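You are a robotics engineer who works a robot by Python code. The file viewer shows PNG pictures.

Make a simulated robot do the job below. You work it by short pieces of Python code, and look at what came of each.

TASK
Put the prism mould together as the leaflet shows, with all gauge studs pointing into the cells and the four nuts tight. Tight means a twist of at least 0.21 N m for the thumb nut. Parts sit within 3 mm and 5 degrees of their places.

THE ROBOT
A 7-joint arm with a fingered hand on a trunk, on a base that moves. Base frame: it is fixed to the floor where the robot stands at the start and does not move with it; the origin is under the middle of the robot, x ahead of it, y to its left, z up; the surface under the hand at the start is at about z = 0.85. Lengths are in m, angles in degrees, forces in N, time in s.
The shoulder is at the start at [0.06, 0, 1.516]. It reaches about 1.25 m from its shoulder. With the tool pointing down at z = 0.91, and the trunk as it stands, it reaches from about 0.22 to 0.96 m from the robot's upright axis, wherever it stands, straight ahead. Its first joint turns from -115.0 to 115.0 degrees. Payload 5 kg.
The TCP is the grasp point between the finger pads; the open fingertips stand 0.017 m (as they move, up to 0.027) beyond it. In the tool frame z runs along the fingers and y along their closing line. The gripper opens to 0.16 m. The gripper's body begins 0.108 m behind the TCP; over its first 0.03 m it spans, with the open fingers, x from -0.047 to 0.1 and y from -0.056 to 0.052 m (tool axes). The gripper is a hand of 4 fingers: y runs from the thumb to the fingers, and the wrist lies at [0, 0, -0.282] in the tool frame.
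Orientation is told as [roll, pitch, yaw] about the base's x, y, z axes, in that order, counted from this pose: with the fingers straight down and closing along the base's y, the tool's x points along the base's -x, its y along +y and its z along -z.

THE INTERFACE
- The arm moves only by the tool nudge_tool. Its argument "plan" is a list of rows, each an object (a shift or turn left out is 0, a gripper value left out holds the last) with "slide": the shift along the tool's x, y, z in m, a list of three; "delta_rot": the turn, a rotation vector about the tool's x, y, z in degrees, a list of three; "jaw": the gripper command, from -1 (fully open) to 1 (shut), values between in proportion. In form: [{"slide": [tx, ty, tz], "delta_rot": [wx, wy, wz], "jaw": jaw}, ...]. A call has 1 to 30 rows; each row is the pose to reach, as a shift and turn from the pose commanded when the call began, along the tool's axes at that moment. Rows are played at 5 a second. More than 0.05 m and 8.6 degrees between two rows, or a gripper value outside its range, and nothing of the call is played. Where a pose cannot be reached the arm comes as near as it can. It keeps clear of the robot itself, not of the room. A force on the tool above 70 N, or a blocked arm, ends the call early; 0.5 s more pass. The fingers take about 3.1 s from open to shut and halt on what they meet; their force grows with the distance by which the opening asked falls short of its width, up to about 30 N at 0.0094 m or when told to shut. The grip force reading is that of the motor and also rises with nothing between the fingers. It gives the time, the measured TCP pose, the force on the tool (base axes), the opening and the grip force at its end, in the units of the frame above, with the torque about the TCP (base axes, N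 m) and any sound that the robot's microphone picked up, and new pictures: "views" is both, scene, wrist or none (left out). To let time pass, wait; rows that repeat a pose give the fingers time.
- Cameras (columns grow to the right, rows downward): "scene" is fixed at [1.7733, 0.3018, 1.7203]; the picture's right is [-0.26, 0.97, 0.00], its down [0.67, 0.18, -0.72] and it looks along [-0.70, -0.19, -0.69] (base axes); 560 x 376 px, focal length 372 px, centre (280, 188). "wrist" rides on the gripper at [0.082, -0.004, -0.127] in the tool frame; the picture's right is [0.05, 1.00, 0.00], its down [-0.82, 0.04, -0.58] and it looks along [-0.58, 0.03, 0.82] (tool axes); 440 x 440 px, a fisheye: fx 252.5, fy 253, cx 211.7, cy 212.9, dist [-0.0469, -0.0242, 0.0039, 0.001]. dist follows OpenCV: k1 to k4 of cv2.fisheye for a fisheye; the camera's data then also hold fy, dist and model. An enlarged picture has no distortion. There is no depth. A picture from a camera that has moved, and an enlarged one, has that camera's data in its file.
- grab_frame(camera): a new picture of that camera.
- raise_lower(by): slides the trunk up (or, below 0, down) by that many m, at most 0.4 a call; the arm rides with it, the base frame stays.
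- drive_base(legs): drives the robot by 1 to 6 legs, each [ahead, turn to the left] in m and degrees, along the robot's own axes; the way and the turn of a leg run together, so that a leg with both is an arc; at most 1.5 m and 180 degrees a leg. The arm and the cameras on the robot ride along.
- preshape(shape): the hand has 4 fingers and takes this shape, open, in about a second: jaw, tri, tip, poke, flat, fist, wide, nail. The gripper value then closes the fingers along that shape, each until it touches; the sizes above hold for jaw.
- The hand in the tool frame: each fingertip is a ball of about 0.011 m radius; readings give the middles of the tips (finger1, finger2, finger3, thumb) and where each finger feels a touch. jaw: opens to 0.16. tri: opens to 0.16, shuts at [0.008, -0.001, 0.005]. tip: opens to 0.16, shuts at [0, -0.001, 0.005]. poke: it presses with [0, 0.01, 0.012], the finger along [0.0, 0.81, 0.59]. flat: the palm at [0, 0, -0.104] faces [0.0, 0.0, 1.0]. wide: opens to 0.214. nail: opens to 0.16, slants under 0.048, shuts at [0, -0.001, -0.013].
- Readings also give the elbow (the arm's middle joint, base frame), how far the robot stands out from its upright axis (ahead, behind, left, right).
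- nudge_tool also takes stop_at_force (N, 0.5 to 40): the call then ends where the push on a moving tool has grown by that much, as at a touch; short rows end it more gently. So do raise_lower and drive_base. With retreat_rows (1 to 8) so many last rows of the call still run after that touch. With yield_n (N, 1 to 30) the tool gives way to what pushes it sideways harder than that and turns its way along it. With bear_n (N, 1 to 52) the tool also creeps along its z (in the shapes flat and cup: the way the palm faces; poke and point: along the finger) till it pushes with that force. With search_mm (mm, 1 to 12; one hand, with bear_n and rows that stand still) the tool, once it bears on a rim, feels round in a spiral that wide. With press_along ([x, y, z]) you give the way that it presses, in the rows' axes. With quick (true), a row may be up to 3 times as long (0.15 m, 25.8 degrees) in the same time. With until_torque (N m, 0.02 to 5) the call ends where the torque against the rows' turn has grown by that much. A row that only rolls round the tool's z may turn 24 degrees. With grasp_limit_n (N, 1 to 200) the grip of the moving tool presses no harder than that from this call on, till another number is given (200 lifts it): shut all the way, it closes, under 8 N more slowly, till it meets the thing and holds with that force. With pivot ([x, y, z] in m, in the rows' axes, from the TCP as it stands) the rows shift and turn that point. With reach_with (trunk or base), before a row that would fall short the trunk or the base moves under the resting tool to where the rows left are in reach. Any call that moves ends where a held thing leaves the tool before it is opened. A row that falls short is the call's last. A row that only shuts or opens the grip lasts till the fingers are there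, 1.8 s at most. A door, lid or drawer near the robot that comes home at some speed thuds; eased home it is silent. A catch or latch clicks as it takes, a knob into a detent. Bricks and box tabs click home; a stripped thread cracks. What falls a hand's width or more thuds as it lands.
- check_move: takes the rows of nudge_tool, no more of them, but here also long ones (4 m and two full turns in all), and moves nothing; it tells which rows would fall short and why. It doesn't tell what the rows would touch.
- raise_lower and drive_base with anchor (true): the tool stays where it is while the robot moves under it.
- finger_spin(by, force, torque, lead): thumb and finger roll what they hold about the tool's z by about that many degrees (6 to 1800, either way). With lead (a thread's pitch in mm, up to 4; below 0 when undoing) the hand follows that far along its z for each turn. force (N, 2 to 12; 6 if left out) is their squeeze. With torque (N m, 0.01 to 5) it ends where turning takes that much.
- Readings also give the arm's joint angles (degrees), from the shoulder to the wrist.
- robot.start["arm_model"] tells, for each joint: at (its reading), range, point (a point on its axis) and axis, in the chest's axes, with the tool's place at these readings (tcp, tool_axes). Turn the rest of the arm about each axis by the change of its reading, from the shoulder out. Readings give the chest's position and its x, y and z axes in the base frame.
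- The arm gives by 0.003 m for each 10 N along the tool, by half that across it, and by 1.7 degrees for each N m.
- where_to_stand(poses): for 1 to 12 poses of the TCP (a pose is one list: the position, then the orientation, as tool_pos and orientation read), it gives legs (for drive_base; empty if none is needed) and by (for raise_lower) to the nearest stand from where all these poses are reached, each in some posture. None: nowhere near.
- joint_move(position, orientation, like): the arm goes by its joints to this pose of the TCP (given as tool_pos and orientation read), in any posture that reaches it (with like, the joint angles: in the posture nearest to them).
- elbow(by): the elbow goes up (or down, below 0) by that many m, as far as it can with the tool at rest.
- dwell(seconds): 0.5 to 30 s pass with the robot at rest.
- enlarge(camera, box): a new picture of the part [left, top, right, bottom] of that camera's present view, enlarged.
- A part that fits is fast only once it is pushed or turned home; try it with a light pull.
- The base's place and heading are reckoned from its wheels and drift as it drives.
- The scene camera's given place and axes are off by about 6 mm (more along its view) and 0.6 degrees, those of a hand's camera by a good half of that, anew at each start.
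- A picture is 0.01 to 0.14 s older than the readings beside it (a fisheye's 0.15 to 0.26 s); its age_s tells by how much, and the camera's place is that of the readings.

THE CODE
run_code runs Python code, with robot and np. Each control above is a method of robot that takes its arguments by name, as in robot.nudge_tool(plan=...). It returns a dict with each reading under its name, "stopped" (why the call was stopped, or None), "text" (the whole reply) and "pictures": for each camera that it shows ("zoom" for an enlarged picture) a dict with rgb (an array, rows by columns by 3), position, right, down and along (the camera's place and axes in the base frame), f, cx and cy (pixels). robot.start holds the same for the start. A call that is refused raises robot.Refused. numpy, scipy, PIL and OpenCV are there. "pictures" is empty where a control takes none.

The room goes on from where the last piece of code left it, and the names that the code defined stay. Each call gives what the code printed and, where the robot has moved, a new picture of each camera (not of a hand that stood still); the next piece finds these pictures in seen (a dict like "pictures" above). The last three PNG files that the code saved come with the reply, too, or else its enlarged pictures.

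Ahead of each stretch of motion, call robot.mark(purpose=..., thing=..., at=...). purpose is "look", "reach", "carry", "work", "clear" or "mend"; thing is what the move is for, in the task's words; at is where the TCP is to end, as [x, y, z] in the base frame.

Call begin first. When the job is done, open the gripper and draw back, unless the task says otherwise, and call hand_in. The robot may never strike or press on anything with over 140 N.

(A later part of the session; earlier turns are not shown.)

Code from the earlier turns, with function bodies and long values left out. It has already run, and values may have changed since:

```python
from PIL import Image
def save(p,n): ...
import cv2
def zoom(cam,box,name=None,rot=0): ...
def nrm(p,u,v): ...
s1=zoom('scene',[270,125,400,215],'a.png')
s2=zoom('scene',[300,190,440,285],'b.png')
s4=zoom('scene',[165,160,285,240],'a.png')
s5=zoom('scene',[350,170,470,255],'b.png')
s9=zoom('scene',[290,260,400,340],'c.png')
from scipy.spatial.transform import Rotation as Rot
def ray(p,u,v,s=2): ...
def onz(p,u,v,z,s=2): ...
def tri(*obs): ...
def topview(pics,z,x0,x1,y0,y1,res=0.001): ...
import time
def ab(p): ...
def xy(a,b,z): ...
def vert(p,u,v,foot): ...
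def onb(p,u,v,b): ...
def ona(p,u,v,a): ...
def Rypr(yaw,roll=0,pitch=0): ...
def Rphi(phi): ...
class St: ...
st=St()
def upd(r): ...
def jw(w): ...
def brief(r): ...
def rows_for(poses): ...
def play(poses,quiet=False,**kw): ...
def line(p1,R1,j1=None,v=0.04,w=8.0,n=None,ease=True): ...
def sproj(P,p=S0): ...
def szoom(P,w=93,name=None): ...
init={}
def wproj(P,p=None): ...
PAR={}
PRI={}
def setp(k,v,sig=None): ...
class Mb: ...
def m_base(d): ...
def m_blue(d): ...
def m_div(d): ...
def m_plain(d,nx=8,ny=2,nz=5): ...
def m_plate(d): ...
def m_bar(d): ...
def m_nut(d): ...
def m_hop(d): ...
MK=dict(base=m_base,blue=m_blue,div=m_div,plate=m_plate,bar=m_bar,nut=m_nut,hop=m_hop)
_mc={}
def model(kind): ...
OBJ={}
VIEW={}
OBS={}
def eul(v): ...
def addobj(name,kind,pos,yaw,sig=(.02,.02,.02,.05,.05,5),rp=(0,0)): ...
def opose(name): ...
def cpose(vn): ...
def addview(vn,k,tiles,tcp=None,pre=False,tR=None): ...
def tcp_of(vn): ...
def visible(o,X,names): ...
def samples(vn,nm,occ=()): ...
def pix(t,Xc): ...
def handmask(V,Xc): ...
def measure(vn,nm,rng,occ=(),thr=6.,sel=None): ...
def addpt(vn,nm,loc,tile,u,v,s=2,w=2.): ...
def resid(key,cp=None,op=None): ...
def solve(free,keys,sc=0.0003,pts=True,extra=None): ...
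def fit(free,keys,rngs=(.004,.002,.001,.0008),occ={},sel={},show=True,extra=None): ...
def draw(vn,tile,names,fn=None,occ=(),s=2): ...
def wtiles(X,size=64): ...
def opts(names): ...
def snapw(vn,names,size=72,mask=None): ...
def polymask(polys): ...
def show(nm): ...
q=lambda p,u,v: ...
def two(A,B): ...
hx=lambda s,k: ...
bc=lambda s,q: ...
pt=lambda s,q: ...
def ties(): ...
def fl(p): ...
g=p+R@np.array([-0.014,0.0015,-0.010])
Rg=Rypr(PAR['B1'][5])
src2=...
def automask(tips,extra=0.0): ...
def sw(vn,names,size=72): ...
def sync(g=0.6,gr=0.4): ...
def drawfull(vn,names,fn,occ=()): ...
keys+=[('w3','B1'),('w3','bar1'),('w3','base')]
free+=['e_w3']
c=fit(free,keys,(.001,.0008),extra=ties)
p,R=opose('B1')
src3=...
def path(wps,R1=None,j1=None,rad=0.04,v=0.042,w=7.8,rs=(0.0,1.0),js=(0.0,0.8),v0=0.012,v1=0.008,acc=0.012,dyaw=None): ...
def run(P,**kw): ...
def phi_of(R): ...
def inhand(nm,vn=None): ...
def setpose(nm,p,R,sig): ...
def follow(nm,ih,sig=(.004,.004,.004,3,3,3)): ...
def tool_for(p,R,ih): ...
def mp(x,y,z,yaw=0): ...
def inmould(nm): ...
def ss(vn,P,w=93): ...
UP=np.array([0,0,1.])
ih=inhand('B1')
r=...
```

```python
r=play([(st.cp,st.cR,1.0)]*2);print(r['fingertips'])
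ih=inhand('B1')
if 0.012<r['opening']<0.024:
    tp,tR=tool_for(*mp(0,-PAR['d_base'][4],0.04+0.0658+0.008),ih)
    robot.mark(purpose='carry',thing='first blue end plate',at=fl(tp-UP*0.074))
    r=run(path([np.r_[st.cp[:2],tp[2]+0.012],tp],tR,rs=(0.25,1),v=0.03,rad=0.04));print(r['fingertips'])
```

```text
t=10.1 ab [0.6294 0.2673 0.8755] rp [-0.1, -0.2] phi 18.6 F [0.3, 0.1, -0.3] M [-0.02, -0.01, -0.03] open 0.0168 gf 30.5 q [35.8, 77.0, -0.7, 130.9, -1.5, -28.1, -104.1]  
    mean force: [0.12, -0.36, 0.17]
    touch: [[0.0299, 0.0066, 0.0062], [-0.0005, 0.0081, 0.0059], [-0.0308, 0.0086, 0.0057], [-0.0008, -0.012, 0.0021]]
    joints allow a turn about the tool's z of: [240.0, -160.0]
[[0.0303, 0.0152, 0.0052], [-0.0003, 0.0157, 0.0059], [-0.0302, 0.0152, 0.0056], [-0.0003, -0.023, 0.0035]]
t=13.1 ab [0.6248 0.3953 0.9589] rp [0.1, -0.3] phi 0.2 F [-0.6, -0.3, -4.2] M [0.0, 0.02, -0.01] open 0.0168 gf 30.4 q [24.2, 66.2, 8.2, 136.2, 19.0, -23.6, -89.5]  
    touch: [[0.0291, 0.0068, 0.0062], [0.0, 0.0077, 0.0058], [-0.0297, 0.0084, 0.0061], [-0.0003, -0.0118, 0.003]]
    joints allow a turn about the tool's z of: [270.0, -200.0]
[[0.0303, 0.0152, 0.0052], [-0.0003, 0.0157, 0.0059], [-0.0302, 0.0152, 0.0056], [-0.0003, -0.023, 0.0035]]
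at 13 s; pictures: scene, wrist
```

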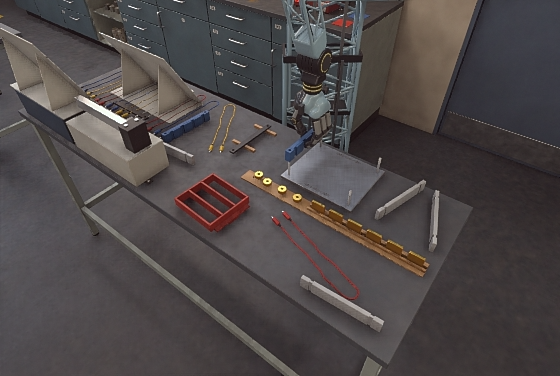

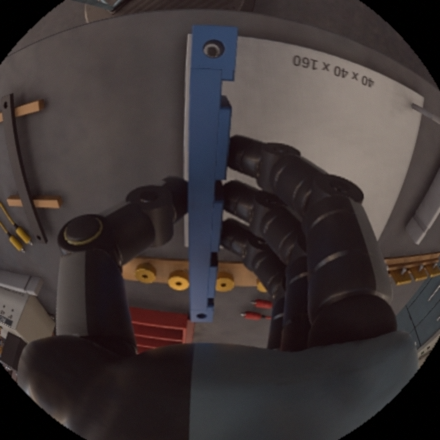

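```python
src4=r'''
cnt=[10]
def hover(kind,ih,others=('base',),occ=None,sw_=125,rngs=(.003,.0015,.001,.0008),sig=(.003,.003,.003,2,2,2),scene=True,spts=None,zoomat=None):
    cnt[0]+=1;k=cnt[0];H='H%d'%k;OBJ[H]=kind;follow(H,ih,sig);wv,sv='w%d'%k,'s%d'%k
    sw(wv,[H,*others]);ks=[(wv,H)]+[(wv,o) for o in others]
    if scene:
        p,R=opose(H);L=PAR['d_'+kind][0]
        ss(sv,spts if spts is not None else ([p+R@[-L*.6,0,-.02],p+R@[L*.6,0,-.02]] if L>.05 else [p]));ks+=[(sv,H)]
    oc={o:[x for x in (H,*others,*(occ or ())) if x!=o] for o in (H,*others)}
    fit(['e_'+wv,H],ks,rngs,occ=oc)
    st.last=(H,wv,sv,ks,oc)
    return H,wv,sv
def tile_at(vn,P):
    o,C=cpose(vn);Xc=(P-o)@C;best=None
    for t in VIEW[vn]['tiles']:
        uv=pix(t,Xc);d=np.abs(uv/np.array(t['rgb'].shape[1::-1])-.5).max()
        if best is None or d<best[0]: best=(d,t)
    return best[1]
'''
exec(src4);sync()
H,wv,sv=hover('blue',ih)
print(inmould(H),PAR['e_'+wv]);print(inhand(H,wv)[0],ih[0])
drawfull(wv,[H,'base'],'a.png',occ=[H]);p,R=opose(H)
draw(wv,tile_at(wv,p+R@[-.1,0,0]),[H,'base'],'b.png');draw(sv,VIEW[sv]['tiles'][1],[H,'base'],'c.png',occ=[H]);
```

```text
w11/H11:89,0.14 w11/base:62,0.08 s11/H11:110,0.32
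(array([-0.0008, -0.1184,  0.1119]), array([ 0.1323, -0.1827,  0.1937])) [ 0.0012  0.0004 -0.0016 -0.1997  0.0643 -0.1201]
[-0.0094 -0.0022 -0.0112] [-0.0133 -0.0011 -0.0108]
at 13 s; pictures: a.png, b.png, c.png
```

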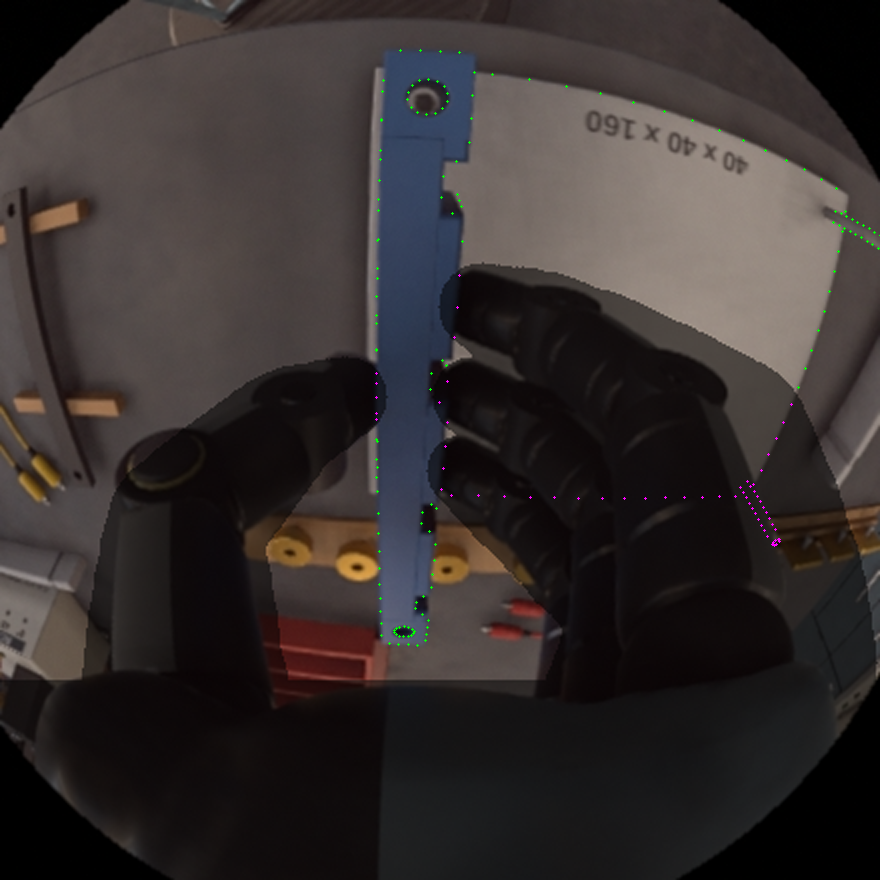

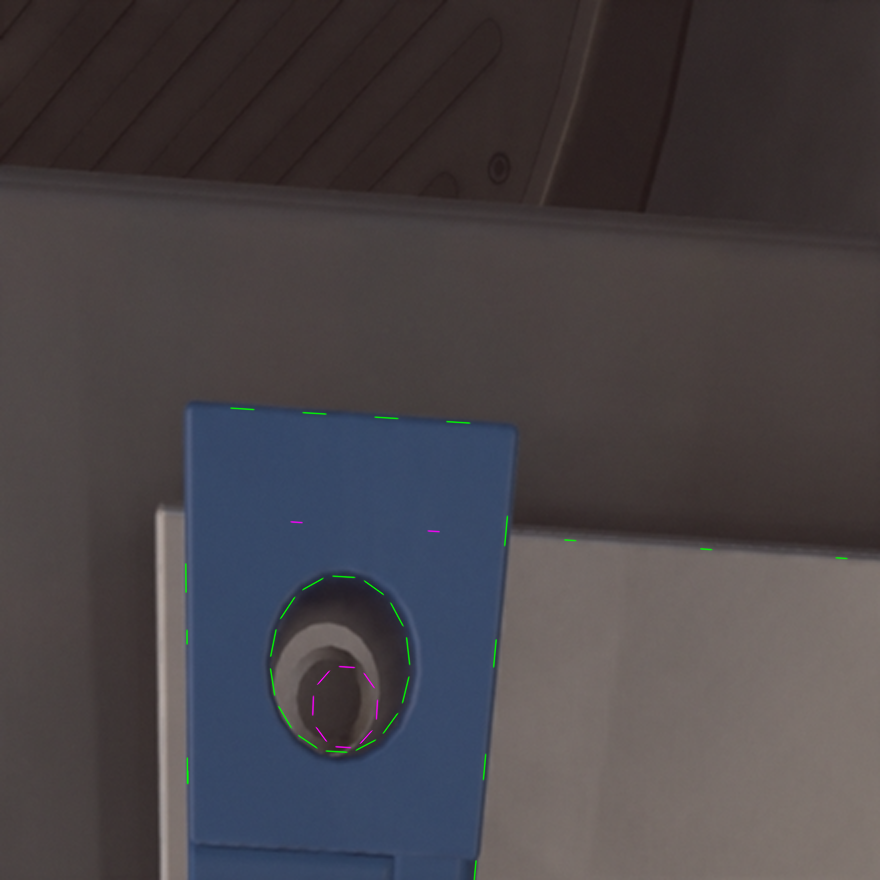

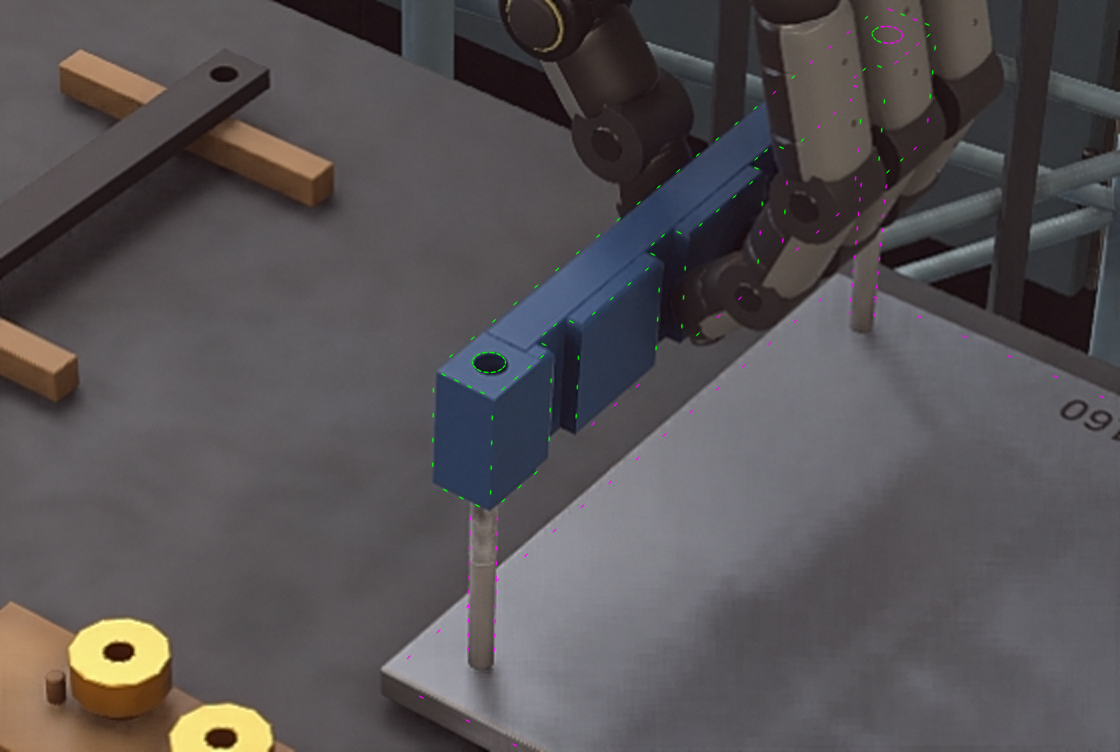

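```python
for vn in ('w0','w1','w2','w3','w11'):
    V=VIEW[vn];print(vn,V['tR'].T@(V['p']-V['tcp']),Rot.from_matrix(V['tR'].T@V['R']).as_rotvec(degrees=True))
r=robot.grab_frame(camera='wrist');print(r['text'],r.keys())
print(st.p,st.cp,tp)
p,R=opose('base')
draw(wv,tile_at(wv,p+R@[-.11,.125,0.02]),['base'],'a.png');draw(wv,tile_at(wv,p+R@[-.1,-.13,0]),['base'],'b.png');draw('w3',tile_at('w3',p+R@[-.11,-.125,0.0]),['base'],'c.png');
```

```text
w0 [ 0.0818 -0.0039 -0.1269] [-28.0837 -26.6287  84.1149]
w1 [ 0.0828 -0.0045 -0.1266] [-27.9363 -26.5505  83.9792]
w2 [ 0.0833 -0.0031 -0.1274] [-28.2525 -26.7316  84.1444]
w3 [ 0.0823 -0.0037 -0.127 ] [-28.2171 -26.6732  84.0652]
w11 [ 0.0844 -0.0043 -0.1282] [-28.0846 -26.7567  84.0676]
taken dict_keys(['stopped', 'text', 'taken', 'pictures'])
[0.7285 0.1261 0.9589] [0.7276 0.1264 0.9592] [0.7264 0.1268 0.9595]
at 13 s; pictures: a.png, b.png, c.png
```

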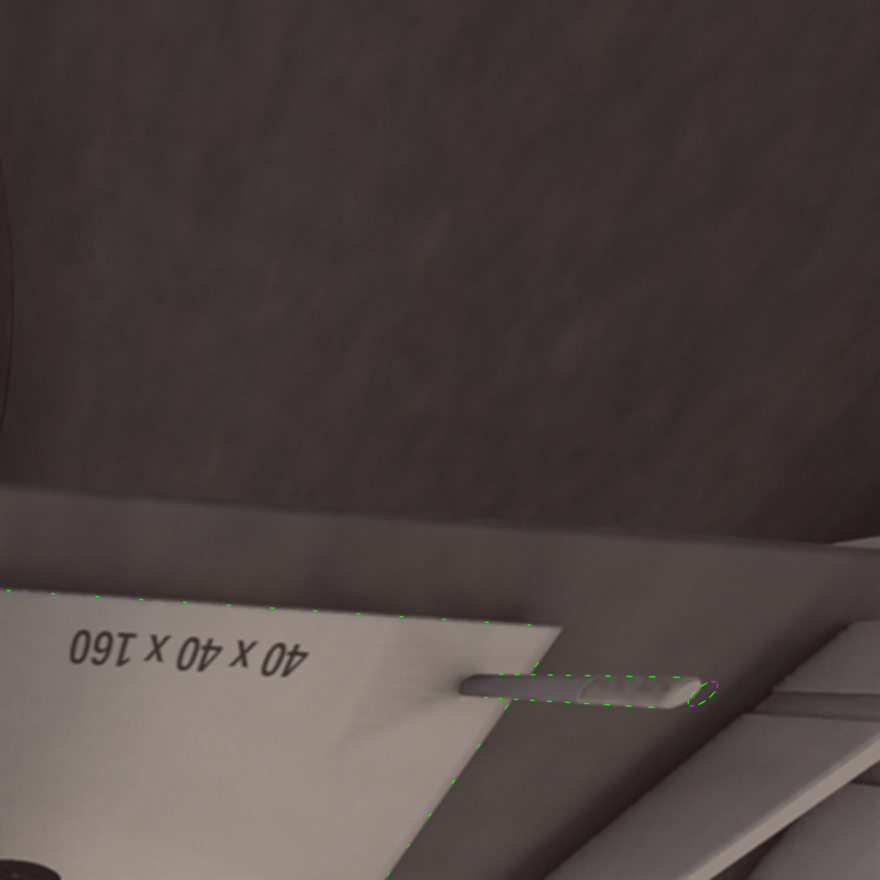

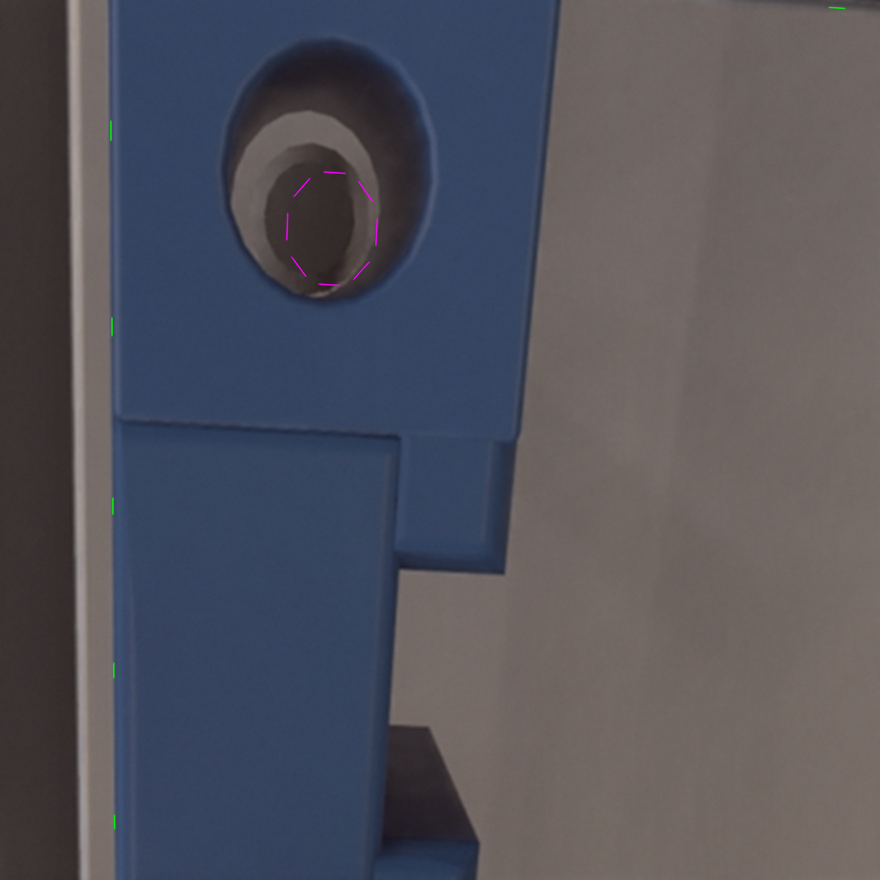

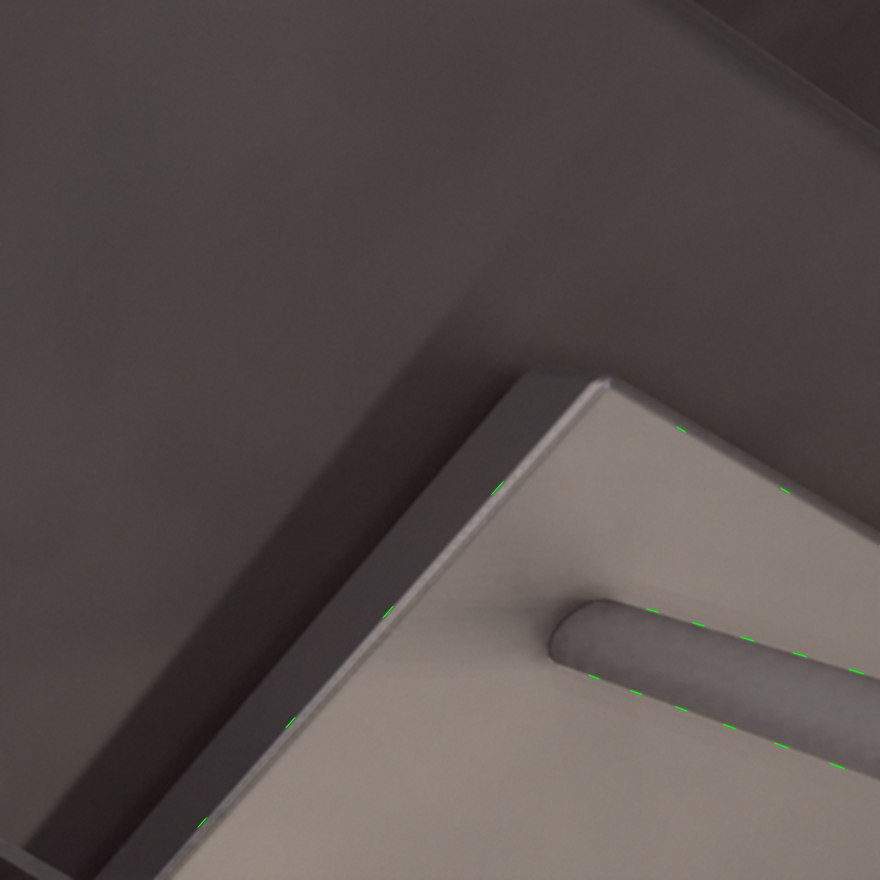

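```python
MP=np.array([0.0820,-0.0039,-0.1270]);MR=Rot.from_rotvec([-28.13,-26.66,84.08],degrees=True).as_matrix()
def tcp_from(p):
    R=np.stack([p['right'],p['down'],p['along']],1);U,_,Wt=np.linalg.svd(R);R=U@Wt@MR.T
    return p['position']-R@MP,R
for vn,V in VIEW.items():
    if V['k']=='w': V['tcp'],V['tR']=tcp_from(V['tiles'][0])
def settle():
    st.w=robot.grab_frame(camera='wrist')['pictures']['wrist'];st.p,st.R=tcp_from(st.w)
def snapw(vn,names,size=72,mask=None):
    settle()
    X=opts(names);c=PAR['cam_w'];Rw=np.stack([st.w['right'],st.w['down'],st.w['along']],1)
    addview(vn,'w',wtiles(X-Rw@c[:3],size),st.p.copy(),tR=st.R.copy());VIEW[vn]['full']=st.w;VIEW[vn]['mask']=mask
def visible(o,X,names,mg=0.002):
    ok=np.ones(len(X),bool)
    for k,nm in enumerate(names):
        p,R=opose(nm);ol=R.T@(o-p);D=(X-p)@R-ol;D[np.abs(D)<1e-9]=1e-9
        e=0.0002 if k==0 else -mg;lim=1 if k==0 else 1-0.004/np.linalg.norm(D,axis=1)
        for lo,hi in model(OBJ[nm]).B:
            t0=(lo+e-ol)/D;t1=(hi-e-ol)/D
            tn=np.minimum(t0,t1).max(1);tf=np.maximum(t0,t1).min(1)
            ok&=~((tn<tf)&(tn<lim)&(tf>0))
    return ok
def m_base(d):
    bx,by,t,px,py,pr,ph=d;m=Mb()
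    for s in (-1,1):
        m.seg([-bx,s*by,-.0004],[bx,s*by,-.0004],8);m.seg([s*bx,-by,-.0004],[s*bx,by,-.0004],8)
        for q in (-1,1):
            m.cyl([s*px,q*py],pr,0.002,ph-0.004,14);m.circ([s*px,q*py,ph],0.00285,10)
    m.box([-bx,-by,-t],[bx,by,-.0004]);return m.done()
MK['base']=m_base;_mc.clear()
settle();print(st.p,tp);st.cp=tp.copy();st.cR=tR.copy();sync(0.5,0.3)
# other parts from the scene pictures
zt=PAR['base'][2]-0.010
def spt(tile,u,v,z):
    o,C=cpose('s0');d=C@np.array([((u+.5)/2-tile['cx'])/tile['f'],((v+.5)/2-tile['cy'])/tile['f'],1]);return o+d*(z-o[2])/d[2]
addobj('dA','div',*two(spt(s5,691,96,zt+.04),spt(s5,277,362,zt+.04)))
addobj('dB','div',*two(spt(s5,803,183,zt+.04),spt(s5,778,650,zt+.04)))
addobj('dC','div',*two(spt(s9,155,154,zt+.04),spt(s9,919,592,zt+.04)))
addobj('dD','div',*two(xy(0.9088,-0.147,zt+.04)+[.001,.002,0],xy(0.888,0.075,zt+.04)+[.001,.002,0]))
for i,(a,b) in enumerate([((105,85),(202,131)),((243,157),(344,205)),((390,234),(495,285)),((543,314),(654,368)),((705,400),(822,456)),((875,489),(998,549))]):
    addobj('g%d'%i,'plate',*two(spt(s2,*a,zt+.045),spt(s2,*b,zt+.045)))
for i,(t,u,v) in enumerate([(s4,876,132),(s4,955,200),(s1,118,532),(s1,244,601)]): addobj('n%d'%i,'nut',spt(t,u,v,zt+0.024),0,sig=(.02,.02,.02,.05,.05,.01))
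hc=[spt(s4,*q,zt+.0385) for q in [(449,125),(86,362),(783,345),(419,617)]]
addobj('hop','hop',np.mean(hc,0),two(hc[0]+hc[2],hc[1]+hc[3])[1],sig=(.02,.02,.02,1,1,5));print(np.linalg.norm(hc[0]-hc[1]),np.linalg.norm(hc[0]-hc[2]))
PAR['d_hop'][:2]=np.linalg.norm(hc[0]-hc[1])/2,np.linalg.norm(hc[0]-hc[2])/2
DIV=['dA','dB','dC','dD'];GS=['g%d'%i for i in range(6)];NS=['n%d'%i for i in range(4)]
def ties2():
    z=PAR['base'][2]-0.010
    return np.r_[ties(),[(PAR[d][2]-0.04-z)/.0001 for d in DIV],[(PAR[g][2]-PAR['g0'][2])/.0001 for g in GS[1:]],[(PAR[g][2]-PAR['n0'][2])/.0001 for g in NS[1:]],(PAR['d_div'][2]-.04)/.0001,(PAR['d_plate'][2]-.04)/.0001,(PAR['d_base'][3]-.1)/.0001]
SEL={g:(lambda P:P[:,2]>-0.026) for g in GS};SEL[('s0','dD')]=lambda P:P[:,0]>-0.01
k2=[('s0',n) for n in DIV+GS+NS+['hop']]+[('w0','dD'),('w1','dD'),('w0','hop'),('w2','hop'),('w2','n0'),('w2','n1')]
f2=DIV+GS+NS+['hop','d_div','d_plate','d_nut','d_hop']
OCC={'dD':['B2']}
t0=time.time();c=fit(f2,k2,(.003,.0015,.001),occ=OCC,sel=SEL,extra=ties2);print(time.time()-t0)
for k in f2:
    if k in OBJ: show(k)
    else: print(k,PAR[k],c[k])
draw('s0',init['g1'],GS+NS+DIV,'a.png');draw('s0',init['hop'],['hop']+NS,'b.png');draw('s0',init['dA'],DIV,'c.png');
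```

```text
[0.7261 0.1264 0.9601] [0.7264 0.1268 0.9595]
0.16186947670967244 0.17147626825082274
s0/dA:100,0.20 s0/dB:101,0.15 s0/dC:100,0.17 s0/dD:56,0.37 s0/g0:29,0.09 s0/g1:29,0.09 s0/g2:29,0.08 s0/g3:29,0.10 s0/g4:29,0.08 s0/g5:29,0.10 s0/n0:38,0.08 s0/n1:38,0.09 s0/n2:38,0.10 s0/n3:38,0.11 s0/hop:113,0.09 w0/dD:86,0.33 w1/dD:80,0.24 w0/hop:113,0.20 w2/hop:94,0.39 w2/n0:38,0.15 w2/n1:38,0.08
13.949347972869873
dA ab [0.6179 0.7565 0.8866] rp [-0.01 -0.  ] phi -15.32
dB ab [0.6365 0.8732 0.8866] rp [0.   0.01] phi 18.74
dC ab [1.0518 0.789  0.8866] rp [0.01 0.01] phi 93.31
dD ab [ 0.8995 -0.0332  0.8865] rp [-0.    0.01] phi 95.07
g0 ab [0.8172 0.5685 0.8924] rp [-0. -0.] phi 90.31
g1 ab [0.8171 0.6325 0.8924] rp [ 0. -0.] phi 90.74
g2 ab [0.817  0.6965 0.8924] rp [-0.  0.] phi 90.70
g3 ab [0.817  0.7605 0.8924] rp [-0. -0.] phi 90.50
g4 ab [0.8169 0.8246 0.8924] rp [-0.  0.] phi 90.62
g5 ab [0.8168 0.8885 0.8924] rp [-0.  0.] phi 90.61
n0 ab [0.8057 0.3169 0.871 ] rp [ 0. -0.] phi 22.50
n1 ab [0.8162 0.3632 0.871 ] rp [ 0. -0.] phi 22.50
n2 ab [0.8152 0.425  0.871 ] rp [ 0. -0.] phi 22.50
n3 ab [0.8163 0.4875 0.871 ] rp [ 0. -0.] phi 22.50
hop ab [0.9956 0.2815 0.8855] rp [-0.07  0.09] phi -3.70
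d_div [0.113  0.0057 0.0399 0.0795 0.0882 0.003 ] [0.0001 0.     0.0001 0.0001 0.0001 0.    ]
d_plate [0.0225 0.0036 0.04  ] [0.0002 0.0001 0.0001]
d_nut [0.0144 0.0043] [0.0001 0.0001]
d_hop [0.0811 0.0856 0.0293 0.0057 0.004  0.026  0.0028] [0.0001 0.0001 0.0002 0.0001 0.002  0.0001 0.0001]
at 13 s; pictures: a.png, b.png, c.png
```

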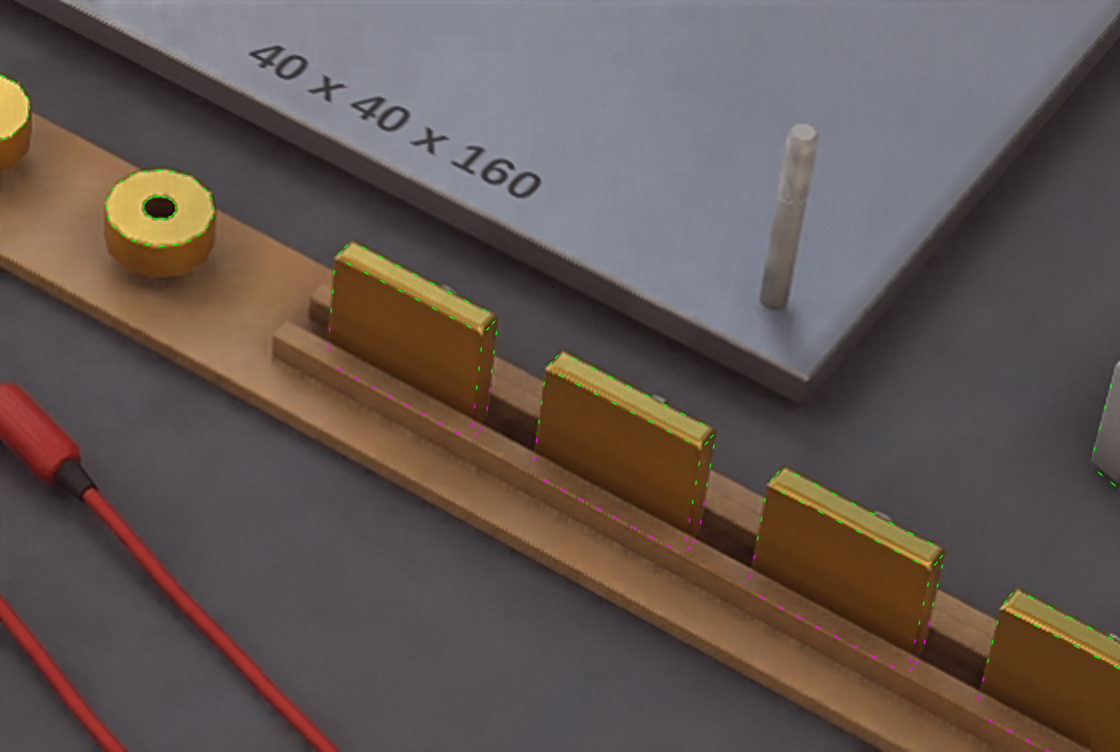

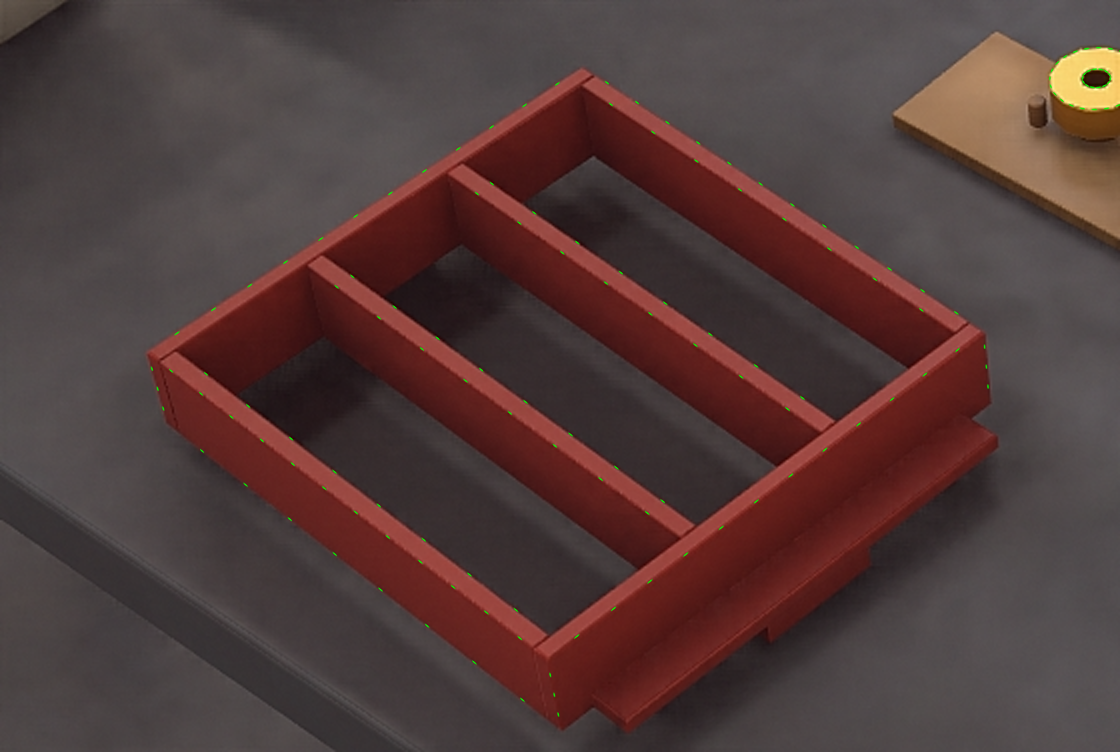

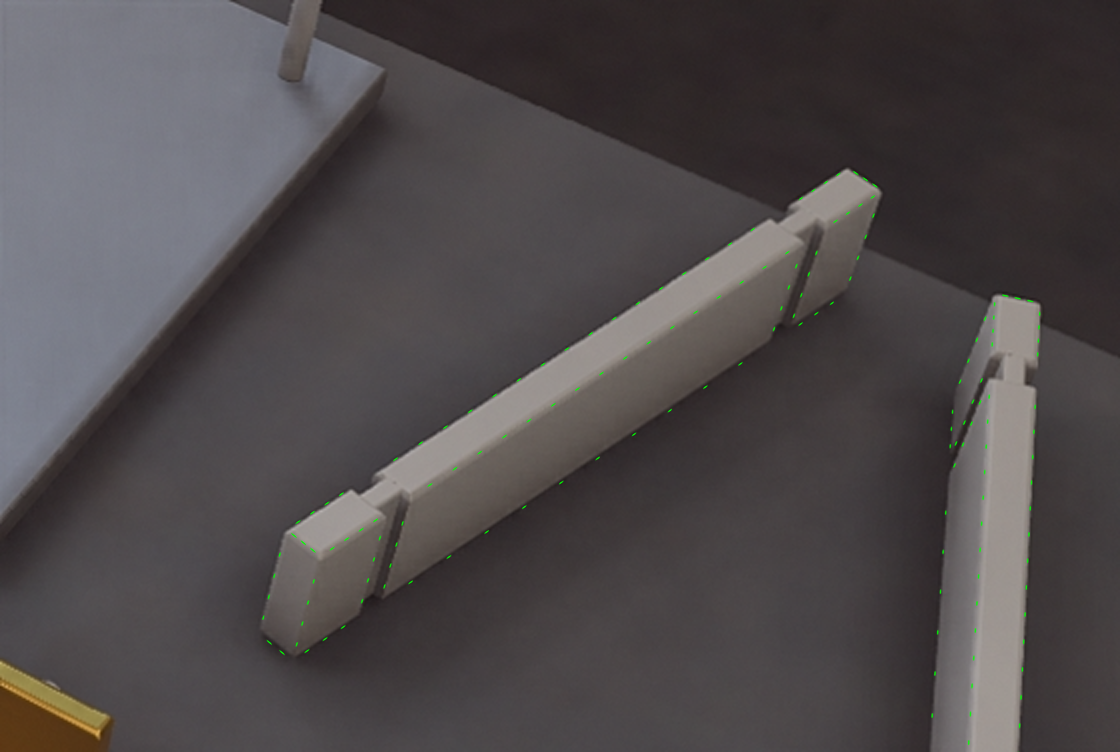

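```python
src5=r'''
def solve(free,keys,sc=0.0003,pts=True,extra=None,iters=4):
    free=list(dict.fromkeys(free));ofs={};n=0
    for k in free: ofs[k]=n;n+=PAR[k].size
    sig=np.concatenate([PRI[k][1] for k in free]);x0=np.concatenate([PRI[k][0] for k in free])
    def jac(fun,deps):
        r=fun();cols=[];J=[]
        for k in deps:
            if k not in ofs: continue
            base=PAR[k]
            for i in range(base.size):
                h=1e-3*PRI[k][1][i];b=base.copy();b[i]+=h;PAR[k]=b;J.append((fun()-r)/1e-3);cols.append(ofs[k]+i)
            PAR[k]=base
        return r,(np.array(J).T if J else None),np.array(cols)
    for it in range(iters):
        x=(np.concatenate([PAR[k] for k in free])-x0)/sig;A=np.eye(n);g=x.copy()
        for key in keys:
            if len(OBS[key][0])==0: continue
            vn,nm=key;V=VIEW[vn];deps=['cam_'+V['k'],'e_'+vn,nm,'d_'+OBJ[nm]]+(['odo'] if V.get('pre') else [])
            r,J,c=jac(lambda:resid(key)/sc,deps)
            if J is None: continue
            w=0.49*WK.get(key,1)/(1+r*r);A[np.ix_(c,c)]+=J.T@(J*w[:,None]);g[c]+=J.T@(w*r)
        if extra:
            r,J,c=jac(extra,free);A[np.ix_(c,c)]+=J.T@J;g[c]+=J.T@r
        dx=-np.linalg.solve(A,g);y=x0+(x+dx*(1.3 if 0<it<iters-1 else 1))*sig
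        for k in free: PAR[k]=y[ofs[k]:ofs[k]+PAR[k].size].copy()
    cov=np.sqrt(np.diag(np.linalg.inv(A)))*sig
    return {k:cov[ofs[k]:ofs[k]+PAR[k].size] for k in free}
WK={}
'''
exec(src5)
GK=keys+k2;GF=free+f2
H='H11';setpose(H,*opose(H),(.003,.003,.003,2,2,2))
sw('w11',[H,'base','bar1']+NS+['g1','g2'])
ks=[('w11',n) for n in [H,'base','bar1']+NS]+[('s11',H)]
for n in ['base','bar1']+NS: OCC[n]=[]
SEL[('s11',H)]=lambda P:P[:,0]>0.04
oc=dict(OCC);oc.update({n:[H] for n in ['base']+NS})
fit(['e_w11',H],ks,(.003,.0015,.001),occ=oc,sel=SEL)
t0=time.time()
for g in (.001,.0008):
    for k in GK: measure(*k,g,OCC.get(k[1],()),sel=SEL.get(k,SEL.get(k[1])))
    for k in ks: measure(*k,g,oc.get(k[1],()),sel=SEL.get(k,SEL.get(k[1])))
    c=solve(GF+['e_w11',H],GK+ks,0.00028,extra=ties2,iters=6)
print(time.time()-t0)
GK+=ks;GF+=['e_w11',H]
print(' '.join('%s/%s:%d,%.2f'%(k[0],k[1],len(OBS[k][0]),1000*np.median(np.abs(resid(k))) if len(OBS[k][0]) else -1) for k in GK))
for k in GF:
    if k not in OBJ: print(k,PAR[k],c[k])
show('base');print(inmould(H),inhand(H,'w11')[0])
p,R=opose(H);draw('w11',tile_at('w11',p+R@[-.1,0,0]),[H,'base'],'b.png');drawfull('w11',[H,'base','bar1']+NS,'a.png',occ=[H])
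```

```text
w11/H11:90,0.07 w11/base:45,0.13 w11/bar1:93,0.09 w11/n0:38,0.20 w11/n1:32,0.15 w11/n2:30,0.14 w11/n3:0,-1.00 s11/H11:59,0.22
6.727082014083862
s0/B1:142,0.19 s0/B2:143,0.14 s0/bar1:92,0.06 s0/base:162,0.12 w0/B2:130,0.18 w0/bar1:90,0.12 w1/B2:148,0.20 w2/B1:103,0.06 w2/bar1:76,0.09 w2/base:86,0.09 w3/B1:100,0.06 w3/bar1:61,0.05 w3/base:35,0.08 s0/dA:94,0.16 s0/dB:101,0.15 s0/dC:99,0.11 s0/dD:51,0.29 s0/g0:29,0.10 s0/g1:29,0.04 s0/g2:29,0.08 s0/g3:29,0.10 s0/g4:29,0.06 s0/g5:29,0.10 s0/n0:38,0.07 s0/n1:38,0.11 s0/n2:38,0.12 s0/n3:38,0.12 s0/hop:113,0.10 w0/dD:76,0.21 w1/dD:79,0.22 w0/hop:113,0.06 w2/hop:97,0.11 w2/n0:38,0.09 w2/n1:38,0.09 w11/H11:90,0.06 w11/base:45,0.08 w11/bar1:93,0.07 w11/n0:38,0.17 w11/n1:32,0.11 w11/n2:30,0.13 w11/n3:0,-1.00 s11/H11:59,0.18
cam_w [ 0.0039 -0.0024 -0.0009  0.0224 -0.224  -0.1493] [0.0012 0.0013 0.0014 0.054  0.0812 0.1039]
cam_s [ 0.0108  0.0002  0.0042 -0.0713 -0.268  -0.1116] [0.0021 0.0014 0.0016 0.0284 0.0915 0.0867]
odo [-0.0037 -0.0009  0.3315] [0.0008 0.0012 0.0888]
e_w0 [-0.0002  0.0001  0.      0.0785 -0.0144 -0.0015] [0.0003 0.0004 0.0003 0.0602 0.0523 0.0702]
e_w1 [ 0.0002 -0.0001  0.0004 -0.1749 -0.165   0.0141] [0.0003 0.0004 0.0004 0.064  0.0562 0.0678]
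e_w2 [-0.0013 -0.0005 -0.0001 -0.0326  0.1557  0.0367] [0.0003 0.0003 0.0002 0.0544 0.0541 0.0567]
d_base [0.1195 0.1377 0.01   0.1    0.118  0.0038 0.066 ] [0.0002 0.0002 0.     0.0001 0.0001 0.     0.0002]
d_blue [0.1119 0.0099 0.0399 0.1    0.0045 0.0064 0.0055 0.052 ] [0.0001 0.     0.0001 0.0001 0.     0.0001 0.0001 0.0001]
d_bar [0.112  0.0099 0.0075 0.1    0.0046] [0.0001 0.     0.0001 0.0001 0.    ]
e_w3 [ 0.0006 -0.0002  0.0001 -0.0817  0.0374 -0.0668] [0.0003 0.0003 0.0002 0.0684 0.065  0.0586]
d_div [0.1128 0.0058 0.0399 0.0794 0.0881 0.003 ] [0.0001 0.     0.0001 0.0001 0.0001 0.    ]
d_plate [0.0225 0.0036 0.04  ] [0.0002 0.0001 0.0001]
d_nut [0.0144 0.0042] [0. 0.]
d_hop [0.0809 0.0856 0.0292 0.0058 0.004  0.026  0.0029] [0.0001 0.0001 0.0002 0.0001 0.002  0.0001 0.0001]
e_w11 [ 0.0008  0.0005 -0.0004  0.0837 -0.0018  0.0024] [0.0003 0.0003 0.0002 0.0541 0.0526 0.0572]
base ab [0.6321 0.5128 0.8562] rp [-0.01  0.03] phi 0.15
(array([-0.0002, -0.1169,  0.1138]), array([-1.5723,  0.4761,  0.2078])) [-0.0094  0.0004 -0.0104]
at 13 s; pictures: b.png, a.png
```

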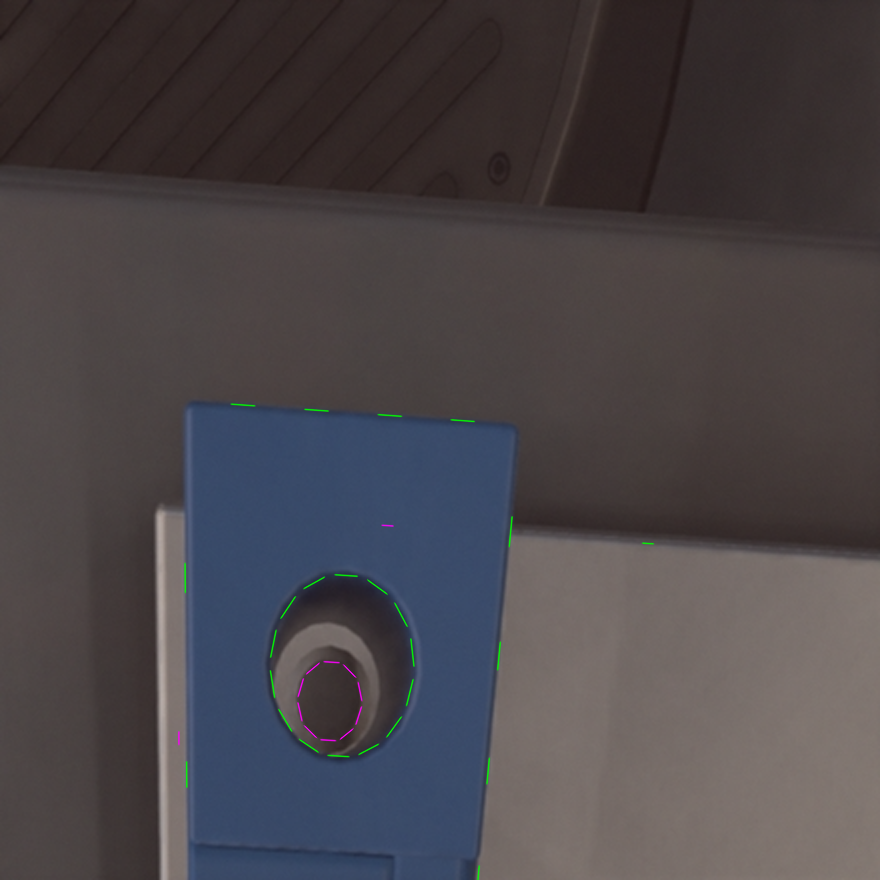

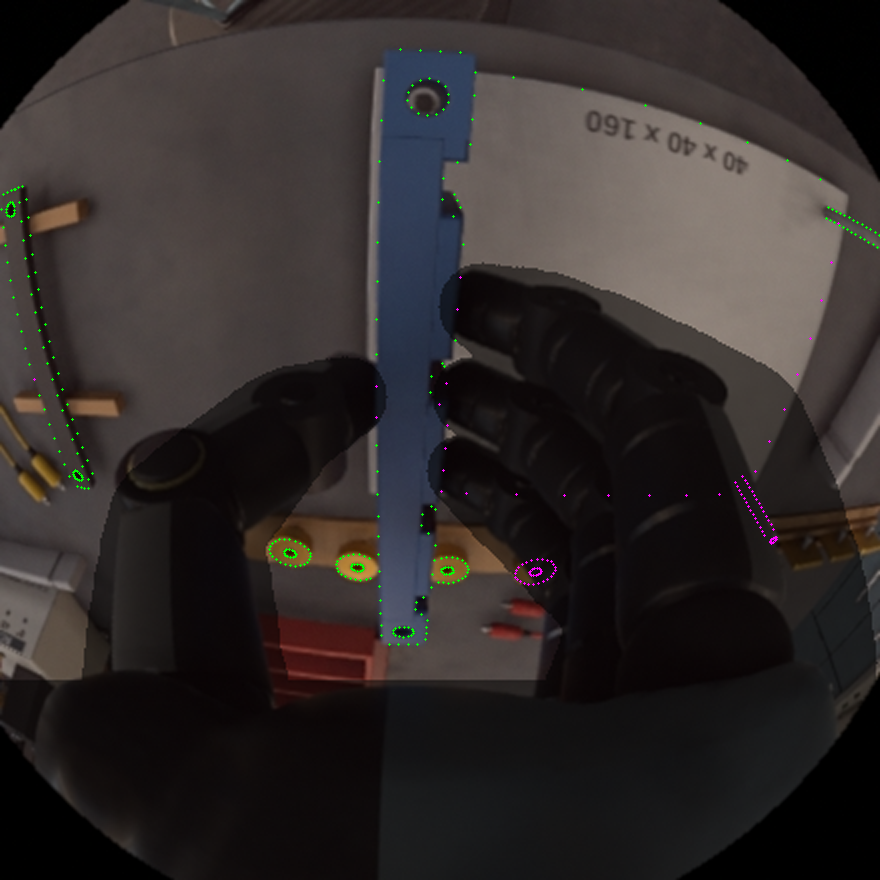

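```python
def ppx(vn,t,P):
    o,C=cpose(vn);return (pix(t,(P-o)@C)+.5)*2-.5
p,R=opose(H);t=tile_at('w11',p+R@[-.1,0,0])
print(ppx('w11',t,p+R@[-.1,0,-0.04]),ppx('w11',t,p+R@[-.1,0,0]))
print(c[H]);draw('s11',VIEW['s11']['tiles'][1],[H,'base'],'c.png',occ=[H],s=3);
```

```text
[326.0833 690.0087] [341.6793 668.7604]
[0.001  0.0011 0.0016 0.3171 0.1959 0.1317]
at 13 s; pictures: c.png
```

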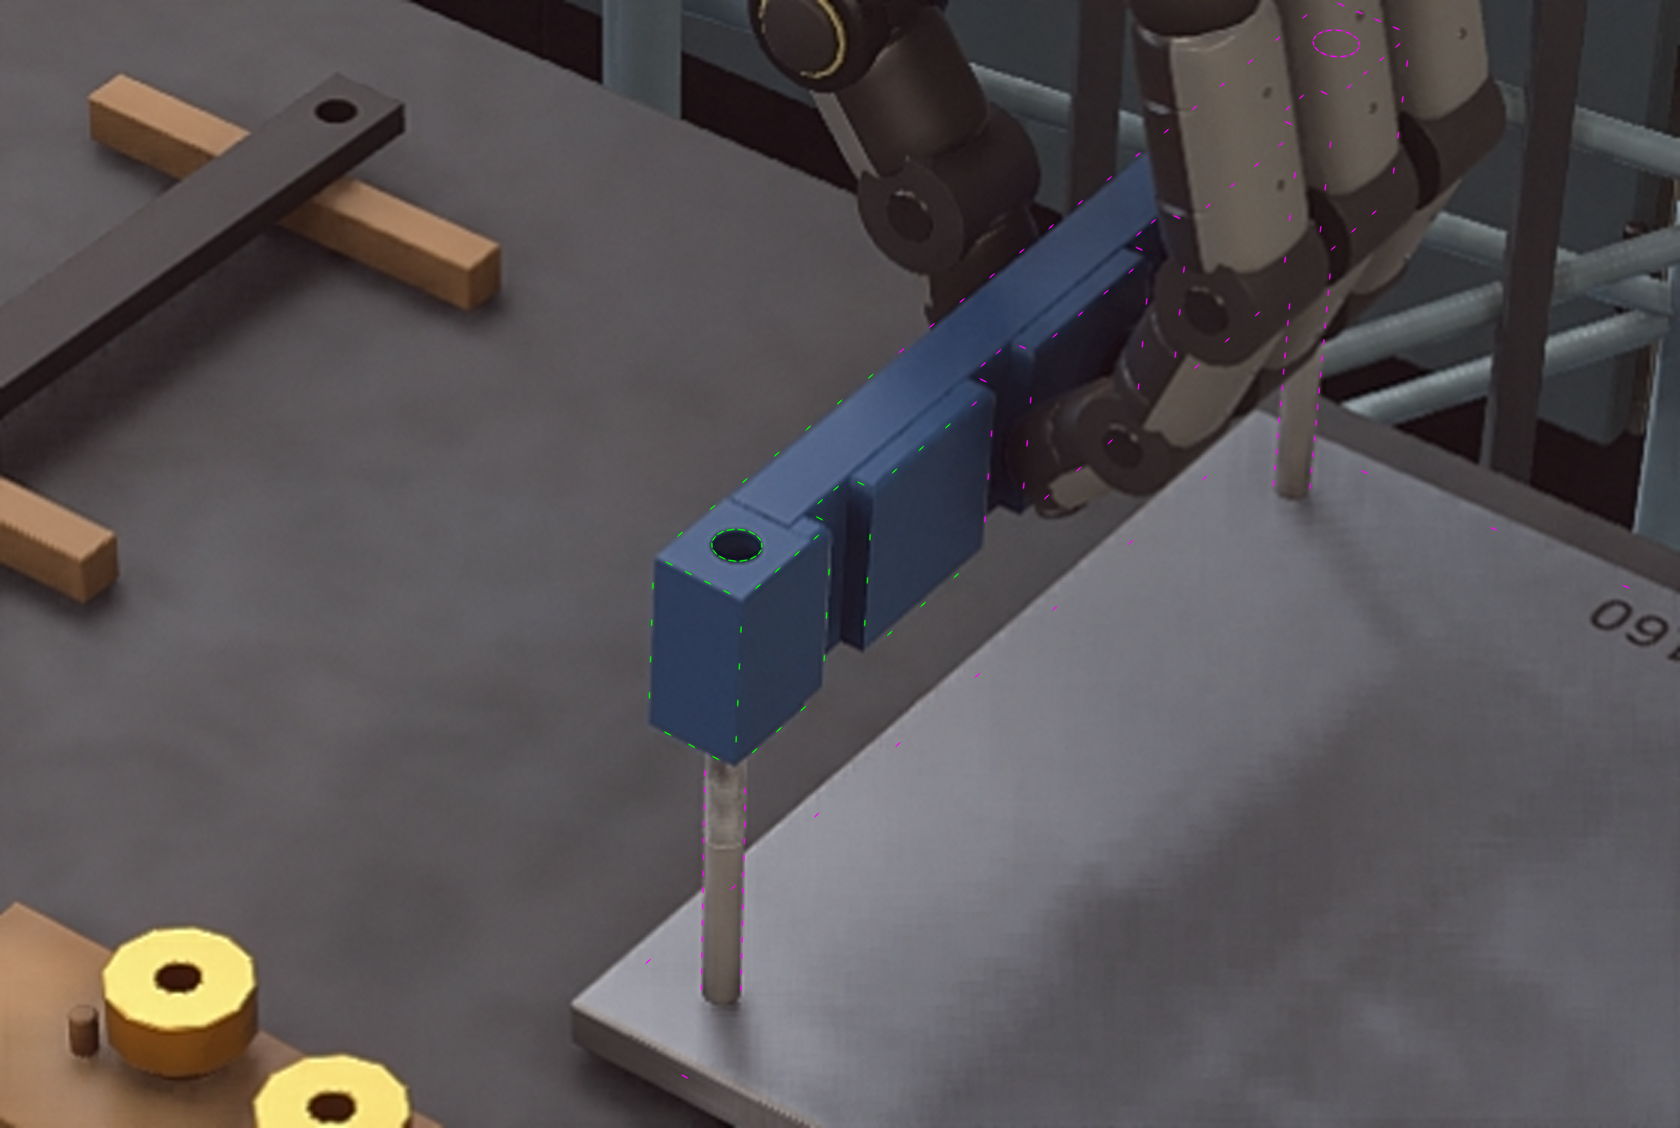

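```python
def goal(H,pd,Rd):
    p,R=opose(H);D=Rd@R.T
    return pd+D@(st.cp-p),D@st.cR
def insert(H,x,y,yaw,zs,step=0.005,F=8,**kw):
    P=[]
    zz=list(zs[:-1])+list(np.linspace(zs[-2],zs[-1],int(np.ceil((zs[-2]-zs[-1])/step))+1)[1:])
    for z in zz: P.append((*goal(H,*mp(x,y,z,yaw)),None))
    z0=st.p[2];r=play(P,stop_at_force=F,**kw);settle()
    print('part top now at',inmould(H)[0][2]+st.p[2]-z0)
    return r
r=insert(H,0,-0.118,0,[0.1115,0.109,0.039])
```

```text
t=17.1 ab [0.6233 0.3944 0.8893] rp [1.7, -0.9] phi 0.0 F [0.5, 0.0, -2.0] M [0.04, 0.04, 0.0] open 0.017 gf 29.9 q [27.5, 75.9, 9.1, 130.3, 16.1, -28.2, -90.5] STOP stopped in row 17: the force on the tool changed by as much as was asked; the commanded pose now lies on the row's line, as far along as the tool got
    touch: [[0.0304, 0.0074, 0.0051], [0.0005, 0.0071, 0.0059], [-0.0303, 0.0076, 0.0063], [0.0, -0.013, 0.0033]]
    joints allow a turn about the tool's z of: [200.0, -200.0]
    stopped in row 17: the force on the tool changed by as much as was asked; the commanded pose now lies on the row's line, as far along as the tool got
part top now at 0.04431492838762052
at 17 s; pictures: scene, wrist
```

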